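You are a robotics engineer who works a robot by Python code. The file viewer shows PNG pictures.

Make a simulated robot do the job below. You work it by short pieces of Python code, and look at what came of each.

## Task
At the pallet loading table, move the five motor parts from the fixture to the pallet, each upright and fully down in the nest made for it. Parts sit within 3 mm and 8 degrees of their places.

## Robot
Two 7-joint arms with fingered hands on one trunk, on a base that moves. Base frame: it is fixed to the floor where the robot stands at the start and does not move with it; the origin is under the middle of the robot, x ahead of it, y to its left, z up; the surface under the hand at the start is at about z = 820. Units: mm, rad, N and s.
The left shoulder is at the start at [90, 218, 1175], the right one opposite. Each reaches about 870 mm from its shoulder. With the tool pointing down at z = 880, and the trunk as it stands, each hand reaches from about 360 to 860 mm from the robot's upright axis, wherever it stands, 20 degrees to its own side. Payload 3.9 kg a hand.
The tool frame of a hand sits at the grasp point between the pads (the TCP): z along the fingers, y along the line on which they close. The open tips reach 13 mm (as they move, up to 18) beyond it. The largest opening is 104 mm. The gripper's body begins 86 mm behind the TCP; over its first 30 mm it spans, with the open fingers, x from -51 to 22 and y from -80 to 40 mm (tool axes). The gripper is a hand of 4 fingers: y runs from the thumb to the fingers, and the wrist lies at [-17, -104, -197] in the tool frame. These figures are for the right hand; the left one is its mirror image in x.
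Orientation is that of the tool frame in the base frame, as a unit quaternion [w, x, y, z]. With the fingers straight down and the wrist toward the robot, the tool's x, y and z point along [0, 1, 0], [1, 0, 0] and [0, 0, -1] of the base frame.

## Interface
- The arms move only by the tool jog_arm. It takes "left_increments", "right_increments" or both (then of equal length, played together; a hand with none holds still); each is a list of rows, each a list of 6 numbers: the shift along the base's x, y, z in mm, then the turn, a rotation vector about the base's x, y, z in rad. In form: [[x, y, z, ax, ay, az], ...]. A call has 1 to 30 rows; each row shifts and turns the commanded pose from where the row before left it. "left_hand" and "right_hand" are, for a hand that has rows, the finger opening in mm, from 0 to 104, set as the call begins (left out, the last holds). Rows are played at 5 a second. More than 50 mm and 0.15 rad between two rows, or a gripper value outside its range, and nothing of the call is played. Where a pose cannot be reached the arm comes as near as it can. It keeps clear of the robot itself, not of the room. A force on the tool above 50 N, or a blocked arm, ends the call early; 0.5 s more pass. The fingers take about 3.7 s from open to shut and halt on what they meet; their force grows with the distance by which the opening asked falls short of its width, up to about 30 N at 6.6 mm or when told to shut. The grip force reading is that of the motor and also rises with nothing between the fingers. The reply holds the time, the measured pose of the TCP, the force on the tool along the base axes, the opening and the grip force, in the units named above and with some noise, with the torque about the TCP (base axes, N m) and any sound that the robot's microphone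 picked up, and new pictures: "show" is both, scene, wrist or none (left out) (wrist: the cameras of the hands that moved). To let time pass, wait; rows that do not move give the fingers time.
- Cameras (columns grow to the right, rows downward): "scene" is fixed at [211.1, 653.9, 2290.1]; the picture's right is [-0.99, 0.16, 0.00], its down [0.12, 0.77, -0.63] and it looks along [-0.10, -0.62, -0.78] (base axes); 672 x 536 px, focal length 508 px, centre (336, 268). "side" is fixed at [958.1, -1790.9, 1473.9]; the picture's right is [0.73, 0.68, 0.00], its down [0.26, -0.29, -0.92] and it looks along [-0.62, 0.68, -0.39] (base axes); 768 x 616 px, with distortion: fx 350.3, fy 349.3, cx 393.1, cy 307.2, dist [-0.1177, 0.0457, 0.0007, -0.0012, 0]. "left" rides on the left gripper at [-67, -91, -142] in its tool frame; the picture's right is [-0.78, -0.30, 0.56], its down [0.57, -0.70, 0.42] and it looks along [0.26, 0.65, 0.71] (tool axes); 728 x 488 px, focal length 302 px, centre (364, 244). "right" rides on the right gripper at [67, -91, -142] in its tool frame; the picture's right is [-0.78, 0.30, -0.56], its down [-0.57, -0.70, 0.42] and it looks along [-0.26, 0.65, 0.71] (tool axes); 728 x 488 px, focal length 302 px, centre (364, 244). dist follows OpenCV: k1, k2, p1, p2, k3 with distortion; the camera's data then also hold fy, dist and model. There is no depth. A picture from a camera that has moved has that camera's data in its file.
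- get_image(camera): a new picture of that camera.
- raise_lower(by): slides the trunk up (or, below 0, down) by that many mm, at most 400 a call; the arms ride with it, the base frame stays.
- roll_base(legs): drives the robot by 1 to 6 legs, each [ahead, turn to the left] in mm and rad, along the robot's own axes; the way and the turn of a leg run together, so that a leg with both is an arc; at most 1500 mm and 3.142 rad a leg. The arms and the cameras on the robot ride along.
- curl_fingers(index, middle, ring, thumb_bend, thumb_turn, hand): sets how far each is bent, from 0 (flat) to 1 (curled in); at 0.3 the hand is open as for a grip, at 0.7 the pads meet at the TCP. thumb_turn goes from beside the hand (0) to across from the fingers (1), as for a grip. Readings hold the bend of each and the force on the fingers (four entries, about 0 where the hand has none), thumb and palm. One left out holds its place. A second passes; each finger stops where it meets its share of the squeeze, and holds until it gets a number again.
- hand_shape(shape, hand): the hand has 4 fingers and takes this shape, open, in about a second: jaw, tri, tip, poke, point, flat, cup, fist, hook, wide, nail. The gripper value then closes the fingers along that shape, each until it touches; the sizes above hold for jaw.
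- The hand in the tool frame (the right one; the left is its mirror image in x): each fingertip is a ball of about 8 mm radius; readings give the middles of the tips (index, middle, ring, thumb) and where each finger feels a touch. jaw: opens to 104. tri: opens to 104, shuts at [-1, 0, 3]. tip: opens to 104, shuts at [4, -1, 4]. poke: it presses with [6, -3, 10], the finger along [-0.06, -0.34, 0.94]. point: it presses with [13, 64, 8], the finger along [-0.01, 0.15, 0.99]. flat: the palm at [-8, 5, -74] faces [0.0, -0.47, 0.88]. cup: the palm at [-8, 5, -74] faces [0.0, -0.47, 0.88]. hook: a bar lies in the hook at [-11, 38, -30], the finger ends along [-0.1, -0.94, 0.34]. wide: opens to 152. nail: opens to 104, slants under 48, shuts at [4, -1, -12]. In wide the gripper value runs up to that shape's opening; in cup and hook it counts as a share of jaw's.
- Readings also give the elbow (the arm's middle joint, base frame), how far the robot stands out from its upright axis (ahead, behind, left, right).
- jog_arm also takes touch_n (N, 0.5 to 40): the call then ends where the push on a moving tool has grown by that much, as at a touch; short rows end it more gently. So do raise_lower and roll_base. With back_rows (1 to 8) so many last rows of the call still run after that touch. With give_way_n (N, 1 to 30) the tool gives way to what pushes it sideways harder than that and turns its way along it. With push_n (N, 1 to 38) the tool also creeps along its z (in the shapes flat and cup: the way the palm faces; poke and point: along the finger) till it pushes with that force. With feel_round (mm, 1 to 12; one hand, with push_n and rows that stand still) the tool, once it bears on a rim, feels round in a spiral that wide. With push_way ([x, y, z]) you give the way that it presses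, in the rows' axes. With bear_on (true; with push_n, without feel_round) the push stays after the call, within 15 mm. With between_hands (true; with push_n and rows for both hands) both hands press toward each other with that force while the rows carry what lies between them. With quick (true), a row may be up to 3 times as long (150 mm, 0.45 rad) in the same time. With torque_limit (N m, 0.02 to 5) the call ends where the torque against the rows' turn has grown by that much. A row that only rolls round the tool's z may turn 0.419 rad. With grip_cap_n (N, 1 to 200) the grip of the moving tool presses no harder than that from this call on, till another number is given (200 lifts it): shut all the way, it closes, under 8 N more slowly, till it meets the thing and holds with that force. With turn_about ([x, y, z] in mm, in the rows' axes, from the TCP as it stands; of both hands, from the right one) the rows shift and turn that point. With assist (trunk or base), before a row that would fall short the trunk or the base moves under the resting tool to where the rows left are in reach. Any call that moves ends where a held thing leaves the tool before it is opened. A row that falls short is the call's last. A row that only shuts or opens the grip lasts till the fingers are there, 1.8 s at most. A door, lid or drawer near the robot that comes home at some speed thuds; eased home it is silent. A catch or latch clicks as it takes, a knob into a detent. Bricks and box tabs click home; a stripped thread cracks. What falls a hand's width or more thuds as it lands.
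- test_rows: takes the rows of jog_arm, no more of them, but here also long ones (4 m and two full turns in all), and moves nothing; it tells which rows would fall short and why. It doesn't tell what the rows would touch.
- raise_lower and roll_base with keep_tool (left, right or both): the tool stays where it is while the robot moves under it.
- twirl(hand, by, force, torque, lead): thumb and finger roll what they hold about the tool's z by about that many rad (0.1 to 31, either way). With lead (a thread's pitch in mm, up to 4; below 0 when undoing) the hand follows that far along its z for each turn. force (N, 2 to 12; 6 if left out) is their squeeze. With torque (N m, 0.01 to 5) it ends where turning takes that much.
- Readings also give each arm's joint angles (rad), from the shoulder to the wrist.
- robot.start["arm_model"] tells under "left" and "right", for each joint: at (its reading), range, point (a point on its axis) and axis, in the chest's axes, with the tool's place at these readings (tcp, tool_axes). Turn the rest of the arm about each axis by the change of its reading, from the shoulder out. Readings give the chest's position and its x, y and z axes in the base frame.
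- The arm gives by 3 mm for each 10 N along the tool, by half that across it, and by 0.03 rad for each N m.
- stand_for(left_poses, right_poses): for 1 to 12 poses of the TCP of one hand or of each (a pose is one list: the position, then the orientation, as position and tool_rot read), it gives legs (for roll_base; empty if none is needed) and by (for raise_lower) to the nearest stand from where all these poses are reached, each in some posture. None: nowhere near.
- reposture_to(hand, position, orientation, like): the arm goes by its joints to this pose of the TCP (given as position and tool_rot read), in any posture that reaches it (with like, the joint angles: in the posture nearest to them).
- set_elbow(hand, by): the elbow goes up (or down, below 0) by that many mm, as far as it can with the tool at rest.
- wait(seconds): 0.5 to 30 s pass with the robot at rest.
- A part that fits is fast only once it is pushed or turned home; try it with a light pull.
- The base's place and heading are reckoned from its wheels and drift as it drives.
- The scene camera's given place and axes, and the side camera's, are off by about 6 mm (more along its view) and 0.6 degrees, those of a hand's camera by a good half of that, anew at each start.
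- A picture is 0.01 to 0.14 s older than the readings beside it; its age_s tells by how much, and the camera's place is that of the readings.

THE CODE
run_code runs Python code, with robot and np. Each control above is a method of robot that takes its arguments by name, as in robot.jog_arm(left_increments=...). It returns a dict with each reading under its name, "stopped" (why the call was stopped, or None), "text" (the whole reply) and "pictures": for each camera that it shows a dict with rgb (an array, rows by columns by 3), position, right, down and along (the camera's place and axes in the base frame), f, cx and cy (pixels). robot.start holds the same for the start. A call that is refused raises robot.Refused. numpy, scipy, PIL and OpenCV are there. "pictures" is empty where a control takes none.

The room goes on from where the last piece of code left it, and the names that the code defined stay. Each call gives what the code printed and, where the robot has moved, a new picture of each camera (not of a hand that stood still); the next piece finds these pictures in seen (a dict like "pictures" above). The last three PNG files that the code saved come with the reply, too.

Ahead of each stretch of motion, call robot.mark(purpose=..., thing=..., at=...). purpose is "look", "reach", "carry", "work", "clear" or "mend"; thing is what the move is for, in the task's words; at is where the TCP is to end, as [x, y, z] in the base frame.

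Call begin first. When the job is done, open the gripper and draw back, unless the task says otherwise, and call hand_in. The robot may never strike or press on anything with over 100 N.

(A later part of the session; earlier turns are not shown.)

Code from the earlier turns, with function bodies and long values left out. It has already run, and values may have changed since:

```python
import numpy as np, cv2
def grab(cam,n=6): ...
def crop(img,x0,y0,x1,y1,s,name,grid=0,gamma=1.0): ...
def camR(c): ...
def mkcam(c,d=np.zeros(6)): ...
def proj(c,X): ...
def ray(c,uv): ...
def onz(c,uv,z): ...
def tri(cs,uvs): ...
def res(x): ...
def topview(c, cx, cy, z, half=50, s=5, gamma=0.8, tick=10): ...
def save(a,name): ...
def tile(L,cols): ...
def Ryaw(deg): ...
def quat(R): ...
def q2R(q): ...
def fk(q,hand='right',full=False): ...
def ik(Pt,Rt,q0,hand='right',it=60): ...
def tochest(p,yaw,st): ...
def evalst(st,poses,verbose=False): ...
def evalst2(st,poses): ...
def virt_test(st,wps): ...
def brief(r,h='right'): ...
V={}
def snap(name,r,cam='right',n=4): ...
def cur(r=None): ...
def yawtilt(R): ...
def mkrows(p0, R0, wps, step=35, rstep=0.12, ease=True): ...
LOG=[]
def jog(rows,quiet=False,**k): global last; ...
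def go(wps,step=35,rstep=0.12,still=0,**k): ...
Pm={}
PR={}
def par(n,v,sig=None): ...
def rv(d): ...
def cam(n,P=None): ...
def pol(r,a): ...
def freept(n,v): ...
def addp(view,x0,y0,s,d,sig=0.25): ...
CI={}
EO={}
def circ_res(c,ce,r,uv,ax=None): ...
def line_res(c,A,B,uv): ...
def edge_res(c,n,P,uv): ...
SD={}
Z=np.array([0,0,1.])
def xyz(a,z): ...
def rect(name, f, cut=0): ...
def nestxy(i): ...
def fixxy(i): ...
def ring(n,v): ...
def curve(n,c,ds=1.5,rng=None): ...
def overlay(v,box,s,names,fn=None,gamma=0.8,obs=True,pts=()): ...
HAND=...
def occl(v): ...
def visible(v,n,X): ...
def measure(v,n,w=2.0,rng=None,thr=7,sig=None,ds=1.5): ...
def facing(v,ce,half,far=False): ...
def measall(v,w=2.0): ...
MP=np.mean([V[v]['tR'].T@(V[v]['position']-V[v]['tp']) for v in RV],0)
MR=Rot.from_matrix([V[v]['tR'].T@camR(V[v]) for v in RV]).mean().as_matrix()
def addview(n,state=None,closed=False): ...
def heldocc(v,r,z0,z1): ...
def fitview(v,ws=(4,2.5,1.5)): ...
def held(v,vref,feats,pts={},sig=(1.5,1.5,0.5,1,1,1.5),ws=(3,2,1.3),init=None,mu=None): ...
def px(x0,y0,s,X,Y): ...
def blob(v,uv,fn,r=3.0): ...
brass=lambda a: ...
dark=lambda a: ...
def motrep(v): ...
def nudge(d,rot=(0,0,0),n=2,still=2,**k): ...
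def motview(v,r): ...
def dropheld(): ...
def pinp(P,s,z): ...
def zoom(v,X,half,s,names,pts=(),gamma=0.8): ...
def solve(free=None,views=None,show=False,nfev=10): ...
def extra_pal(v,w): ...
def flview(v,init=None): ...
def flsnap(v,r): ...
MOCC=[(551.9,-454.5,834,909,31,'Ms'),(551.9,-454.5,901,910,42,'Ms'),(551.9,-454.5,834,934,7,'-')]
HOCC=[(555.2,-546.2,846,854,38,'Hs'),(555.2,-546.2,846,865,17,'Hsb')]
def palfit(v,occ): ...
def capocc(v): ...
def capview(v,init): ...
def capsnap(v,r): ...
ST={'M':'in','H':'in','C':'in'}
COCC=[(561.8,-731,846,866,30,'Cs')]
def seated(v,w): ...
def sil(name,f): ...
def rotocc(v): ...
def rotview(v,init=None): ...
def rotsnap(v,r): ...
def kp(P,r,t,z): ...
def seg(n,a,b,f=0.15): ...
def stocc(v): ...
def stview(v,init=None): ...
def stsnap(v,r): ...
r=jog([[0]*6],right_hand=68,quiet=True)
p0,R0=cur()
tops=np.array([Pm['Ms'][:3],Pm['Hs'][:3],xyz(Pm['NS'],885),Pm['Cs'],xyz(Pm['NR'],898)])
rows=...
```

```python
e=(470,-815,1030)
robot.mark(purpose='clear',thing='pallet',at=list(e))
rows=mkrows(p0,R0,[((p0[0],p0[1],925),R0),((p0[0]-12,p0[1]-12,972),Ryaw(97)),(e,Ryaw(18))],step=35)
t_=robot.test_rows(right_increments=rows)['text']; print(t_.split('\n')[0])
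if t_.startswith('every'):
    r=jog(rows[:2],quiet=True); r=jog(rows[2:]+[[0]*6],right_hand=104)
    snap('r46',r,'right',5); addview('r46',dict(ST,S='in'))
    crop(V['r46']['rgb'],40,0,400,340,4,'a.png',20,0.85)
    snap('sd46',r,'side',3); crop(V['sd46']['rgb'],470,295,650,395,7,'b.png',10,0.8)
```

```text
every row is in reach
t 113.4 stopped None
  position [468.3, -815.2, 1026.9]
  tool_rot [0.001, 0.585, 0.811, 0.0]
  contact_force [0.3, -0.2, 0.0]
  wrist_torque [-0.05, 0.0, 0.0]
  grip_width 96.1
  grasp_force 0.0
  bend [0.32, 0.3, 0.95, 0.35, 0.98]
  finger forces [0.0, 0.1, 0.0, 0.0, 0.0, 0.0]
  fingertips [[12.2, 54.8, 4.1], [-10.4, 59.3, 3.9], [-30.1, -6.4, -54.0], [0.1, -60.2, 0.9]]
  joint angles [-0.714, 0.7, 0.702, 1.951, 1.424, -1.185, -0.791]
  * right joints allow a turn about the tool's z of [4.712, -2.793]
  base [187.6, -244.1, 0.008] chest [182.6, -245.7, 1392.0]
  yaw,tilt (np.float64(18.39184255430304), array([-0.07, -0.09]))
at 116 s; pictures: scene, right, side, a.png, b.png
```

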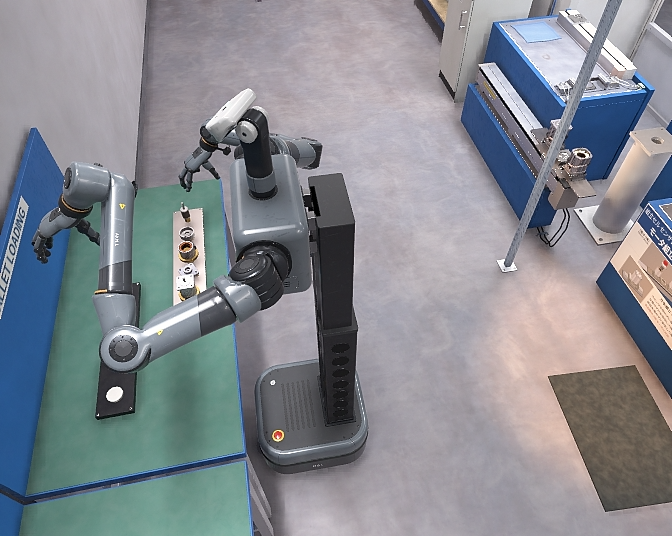

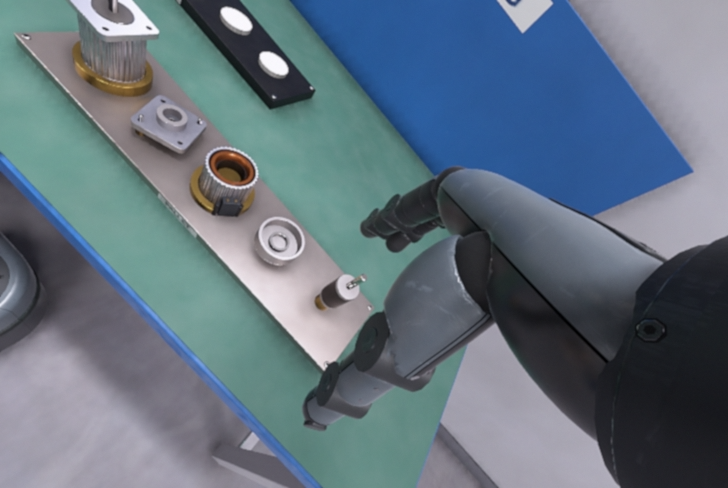

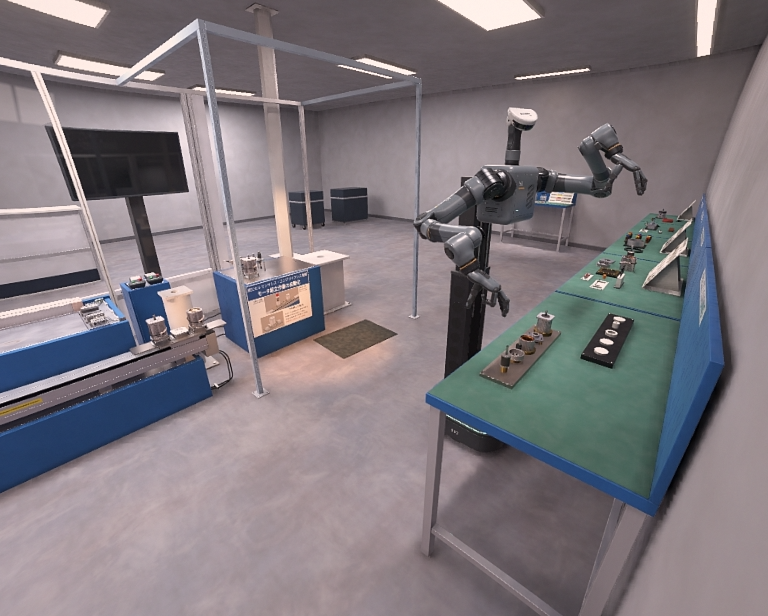

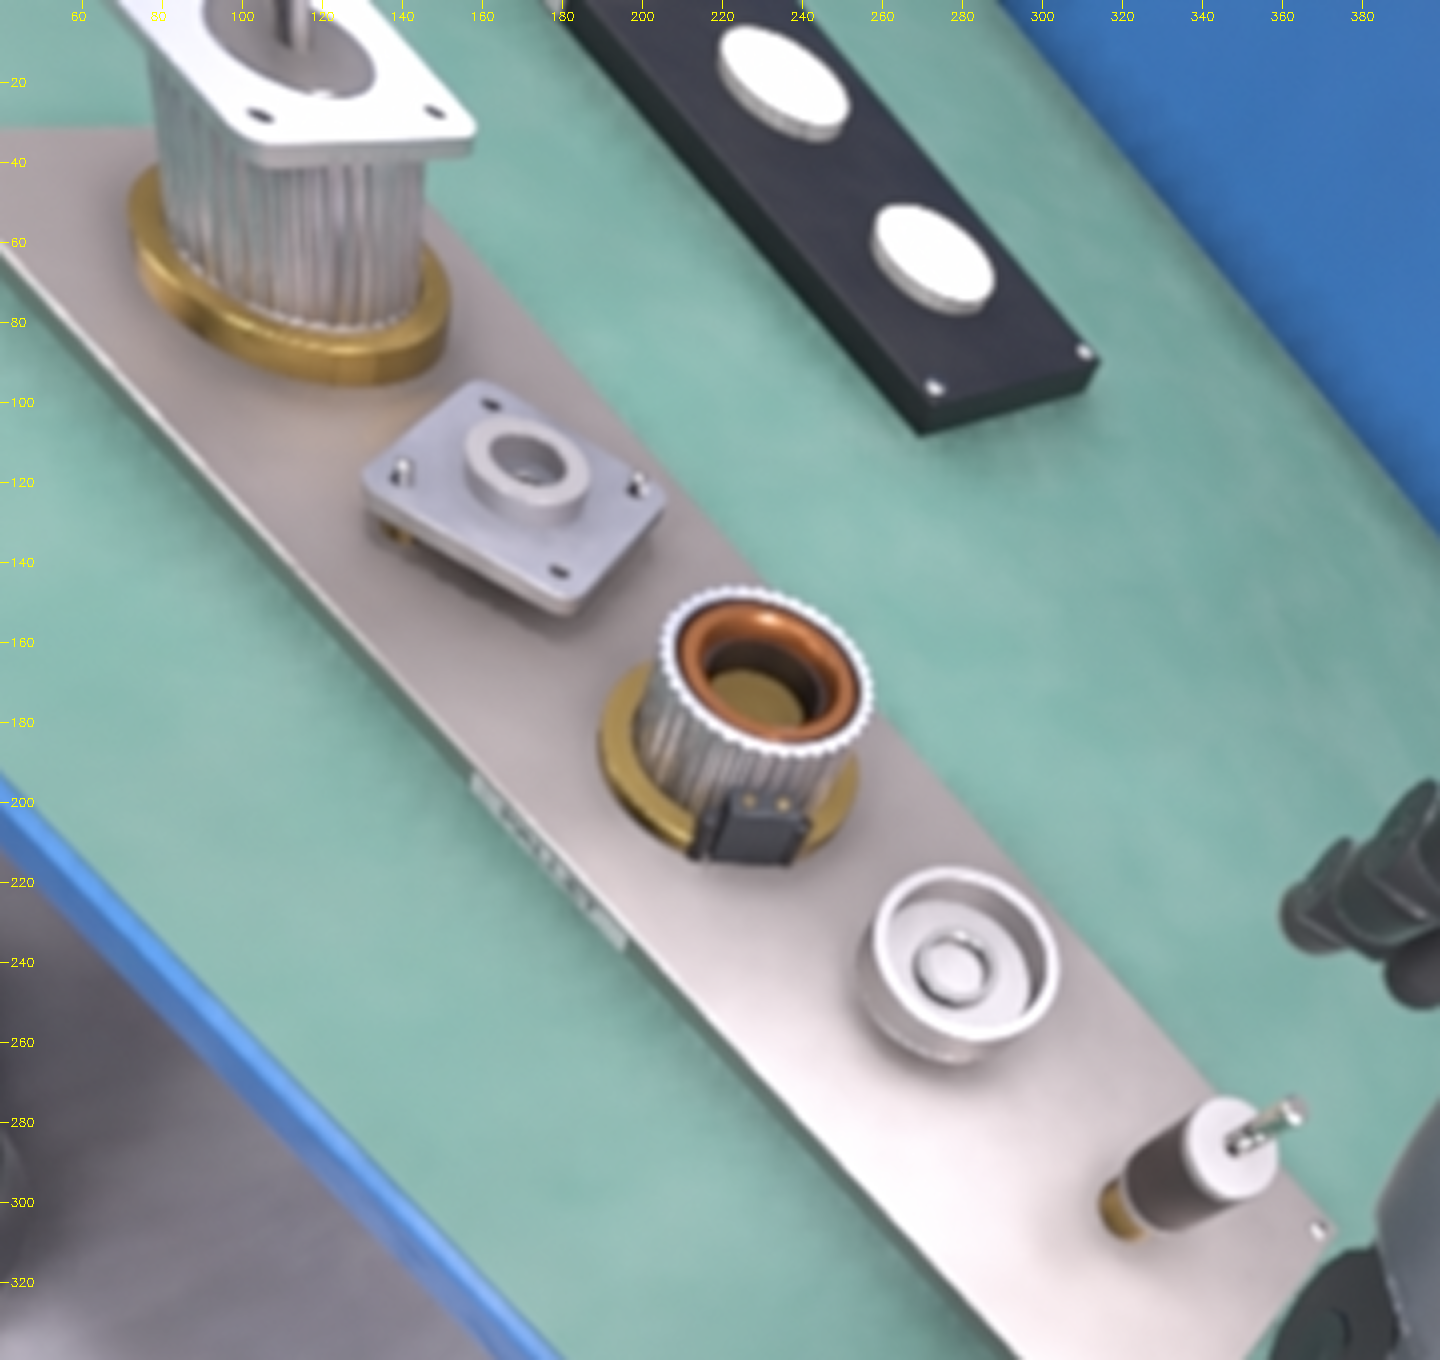

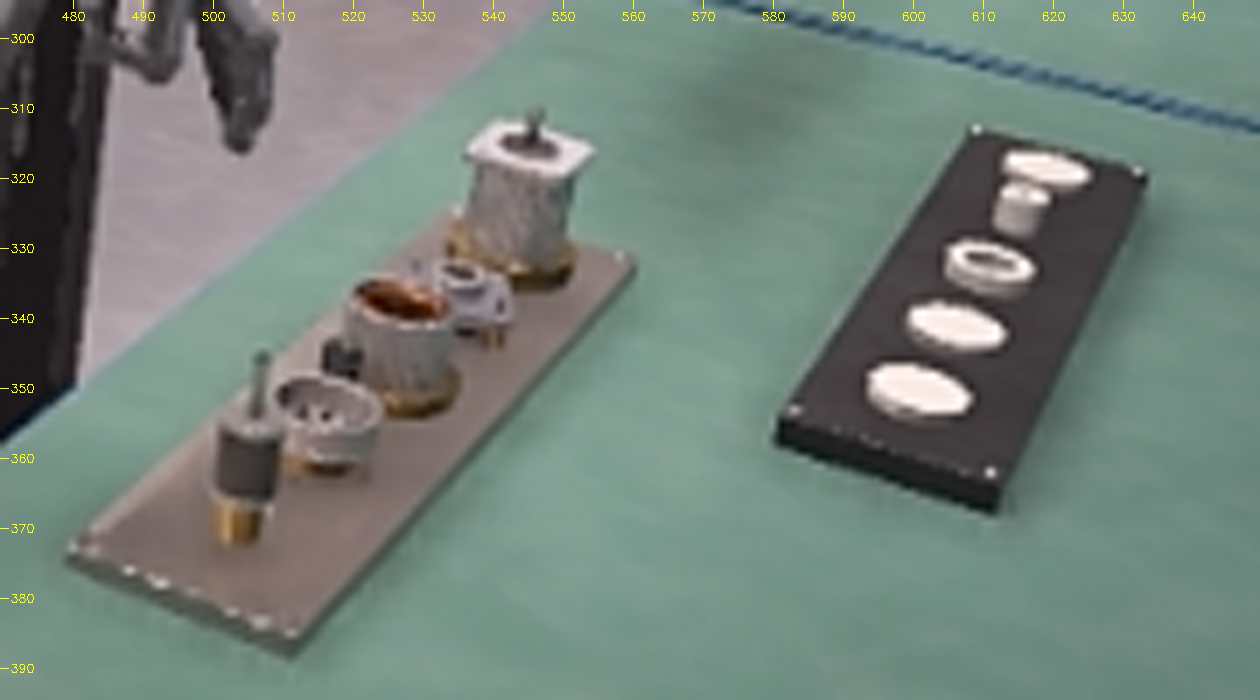

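```python
dropheld()
pads={'M':(8,22,['r12','r13','r22','r23','r15','r19','r21','r10','r46']),'H':(8,22,['r31','r32','r15','r19','r21','r46']),'C':(12,21,['r31','r32']),'R':(22,14,['r39','r40'])}
V['r46']['hand']=HAND['right']; PR['v_r46'][1][:3]=1.5
palfit('r46',COCC+[(559.3,-639,834,886,30,'Ss'),(565.5,-823,856,899,16,'Rs')])
for k,(h,rad,vs) in pads.items():
    n='pad'+k; par(n,[Pm['Fp'][0]+h,rad],3); CI[n]=lambda P,k=k,n=n:(xyz(P[k],P[n][0]),P[n][1])
    for w in(4,3,2,1.3):
        for v in vs: measure(v,n,w,thr=15)
        solve([n],vs)
    print(k,'seat',Pm[n],'part height',round(Pm[k][2]-Pm[n][0],1))
print('pallet',Pm['Pp'][0],'fixture',Pm['Fp'][0])
print('motor over pallet',Pm['Ms'][2]-Pm['Pp'][0],'flange over disc',Pm['Hs'][2]-Pm['NF'][2],'cap over ring',Pm['Cs'][2]-Pm['NC'][2],'rotor over bush',898.5-Pm['NR'][2],'stator',885.1-Pm['Pp'][0],Pm['S'][2]-Pm['padM'][0])
CI['Ssi']=lambda P:(xyz(P['NS'],885),P['S'][3]); CI['Rso']=lambda P:(xyz(P['NR'],898.6),P['R'][4])
overlay('r46',(60,0,390,320),4,['Msd','Hsbo','Hsbi','Cso','Csi','Ssi','Rso','padM','padH'],'a.png',obs=False,pts=[xyz(Pm['NR'],930.3),'Ms3','Ms4']);
print([ (k,l[2][k]) for l in LOG for k in l[2] if 'sound' in k.lower() or 'heard' in k.lower()])
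```

```text
r46 [-0.22 -2.   -0.73 -0.07  0.01 -0.  ]
M seat [848.98  24.62] part height 74.7
H seat [848.94  24.74] part height 8.0
C seat [852.81  22.77] part height 18.9
R seat [862.51  13.28] part height 41.8
pallet 834.7655408948691 fixture 840.2967673044357
motor over pallet 74.51482993262721 flange over disc 8.444837848506722 cap over ring 19.244744583642046 rotor over bush 42.47835749174703 stator 50.33445910513092 48.661461826036316
[]
at 116 s; pictures: a.png
```

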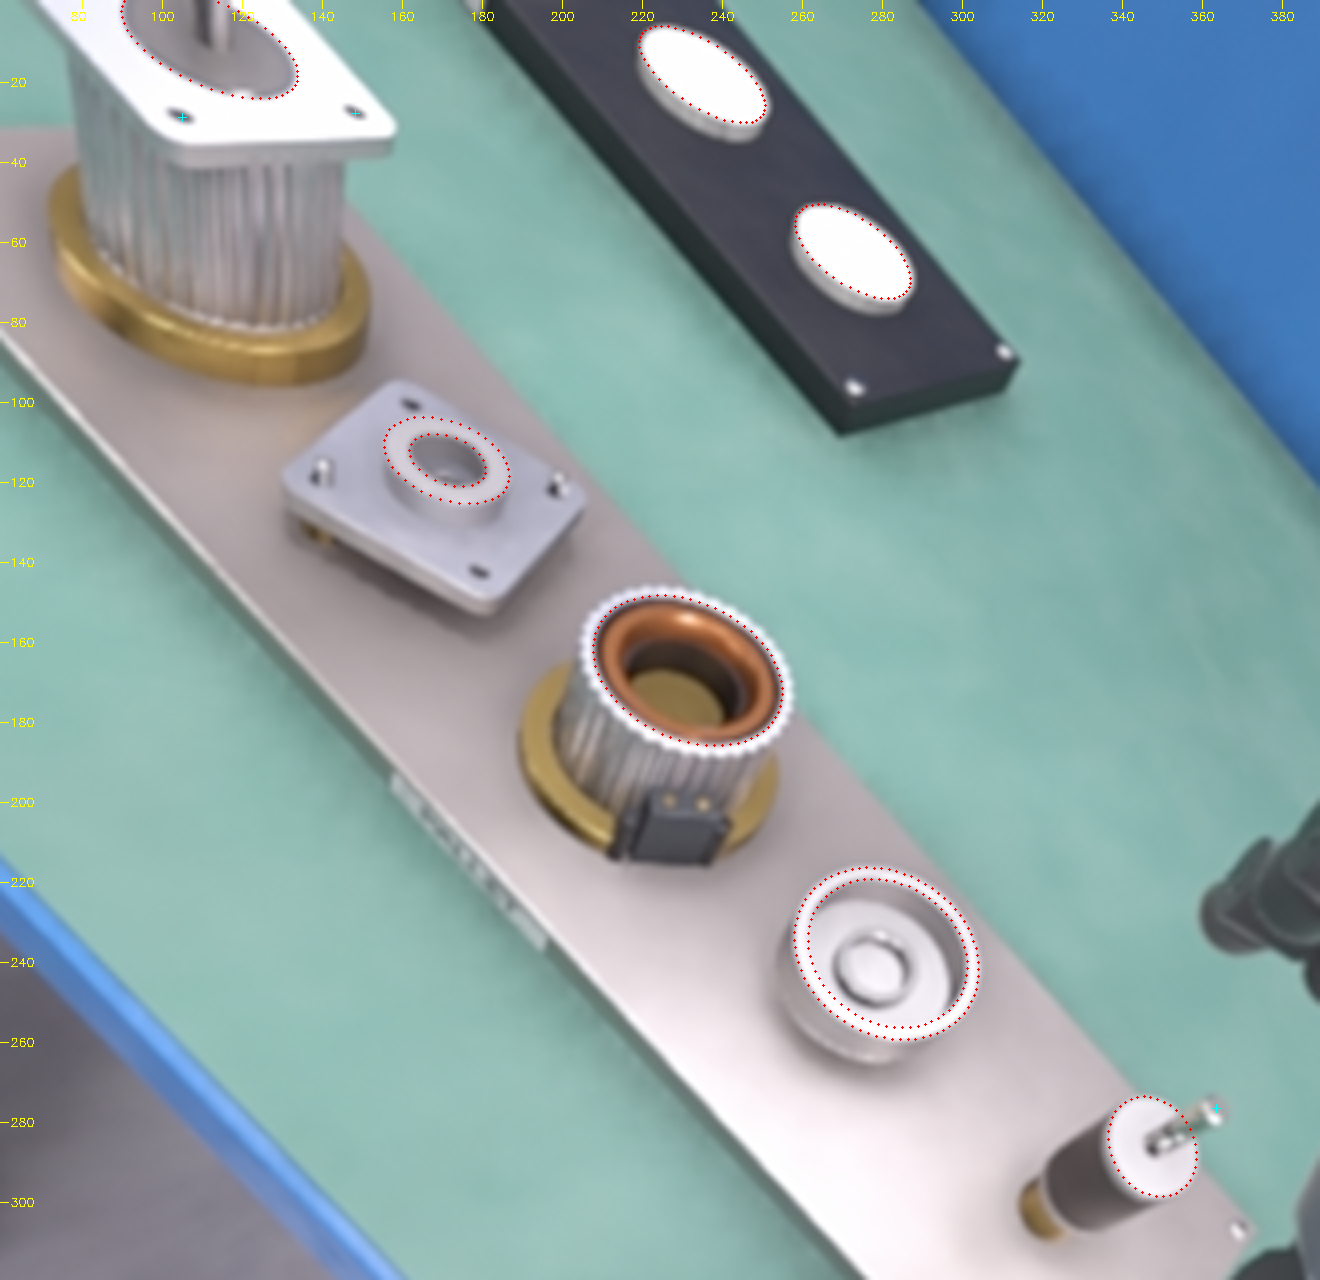

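```python
par('Sb',[-49,27.6],[3,0.15]); CI['Sb']=lambda P:(P['S'][:3]+Z*P['Sb'][0],P['Sb'][1])
vs=['r22','r23','r31','r32','r39','r3','r0']
for w in(3,2,1.5):
    for v in vs:
        a=facing(v,Pm['S'][:3],60)[0]; a=(max(a[0]%360,190),a[1]%360); measure(v,'Sb',w,rng=[a],thr=4)
    solve(['Sb'],vs)
print('stator height',Pm['Sb'],SD['Sb'])
par('Ss',[559.3,-639,885],3); CI['Ssi']=lambda P:(P['Ss'],P['S'][3]); V['r45']['occ']=MOCC+HOCC+COCC
for w in(2,1.3):
    for v in['r45','r46']: measure(v,'Ssi',w)
    solve(['Ss'],['r45','r46'])
print('seated',Pm['Ss'],SD['Ss'])
for k in[k for k in EO if k[1].startswith('pad')]: del EO[k]
solve(show=['Ss','NS','Pp','S','Sb','Fp','Ms','M','Cs','C','Hs','H'])
CI['Sb8']=lambda P:(xyz(P['S'],849),27.6); CI['Spb']=lambda P:(xyz(P['S'],P['Fp'][0]),24.7)
save(tile([overlay('r23',(0,100,125,175),8,['Sb','Spb'],gamma=0.6),overlay('r3',(205,15,270,65),12,['Sb','Spb'],gamma=0.6)],1),'a.png')
```

```text
stator height [-47.72  28.03] [0.12 0.06]
seated [ 559.42 -638.45  884.14] [0.06 0.16 0.24]
Ss [ 559.25 -638.53  884.47] +- [0.2  0.26 0.94]
NS [ 559.08 -638.62  844.32   28.52   35.91] +- [0.19 0.19 0.91 0.02 0.03]
Pp [834.82  57.66 244.55] +- [0.91 0.03 0.13]
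S [ 769.55 -106.98  897.81   24.71   27.34] +- [0.25 0.25 0.92 0.03 0.07]
Sb [-47.79  27.92] +- [0.14 0.08]
Fp [840.31  54.93 244.51] +- [0.92 0.22 0.15]
Ms [ 552.37 -454.64  909.54    2.38] +- [0.18 0.18 0.91 0.07]
M [ 782.71 -474.44  923.78    2.09] +- [0.18 0.18 0.92 0.08]
Cs [ 562.37 -731.24  865.19] +- [0.21 0.21 0.92]
C [ 775.94 -290.71  871.74   24.34   28.08] +- [0.2  0.19 0.92 0.02 0.02]
Hs [ 555.04 -546.51  854.7    26.78] +- [0.18 0.18 0.92 0.07]
H [ 779.25 -382.59  856.96    1.92] +- [0.18 0.18 0.92 0.06]
at 116 s; pictures: a.png
```

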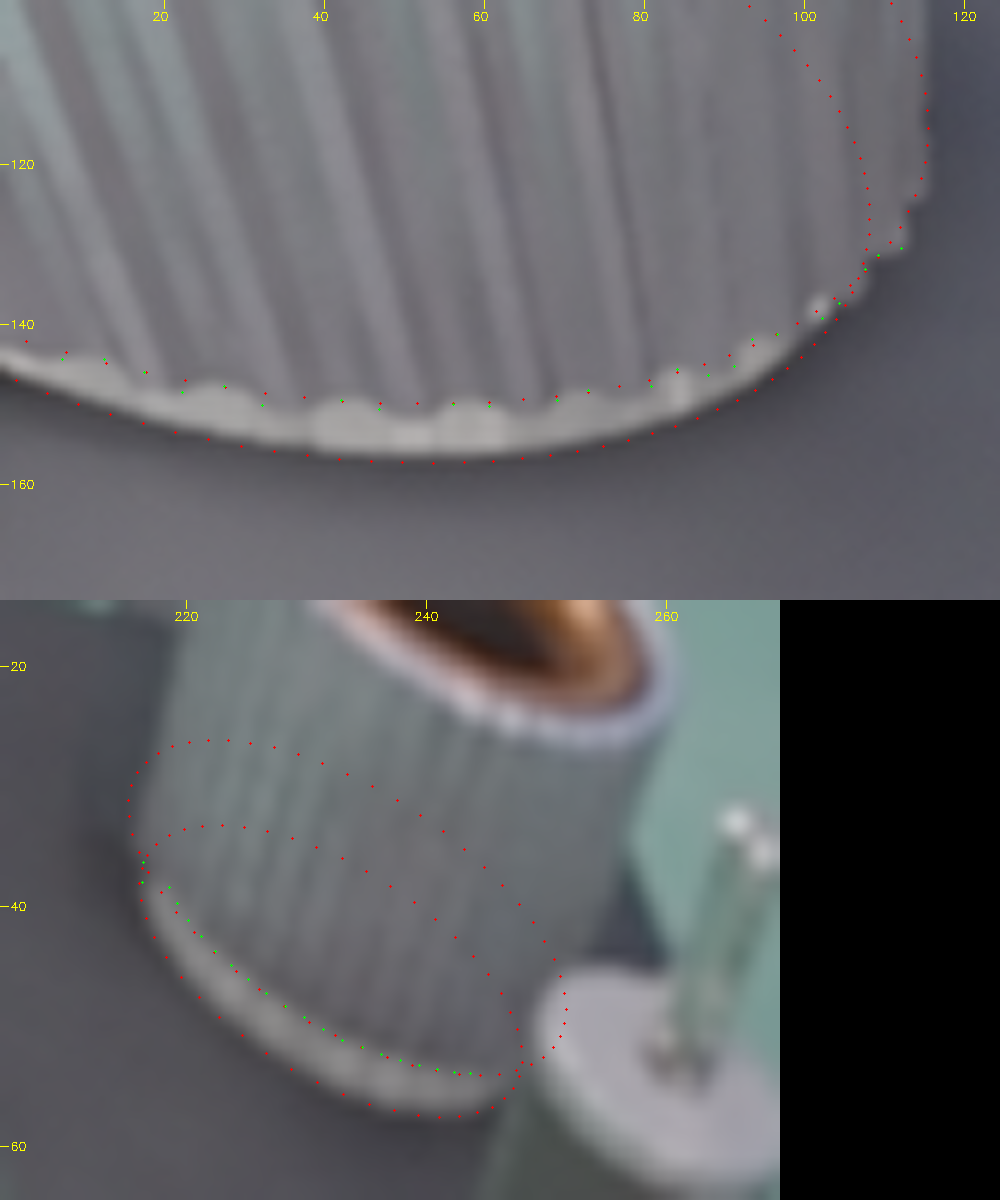

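Request:
hand_in()

```text
Handed in.
```

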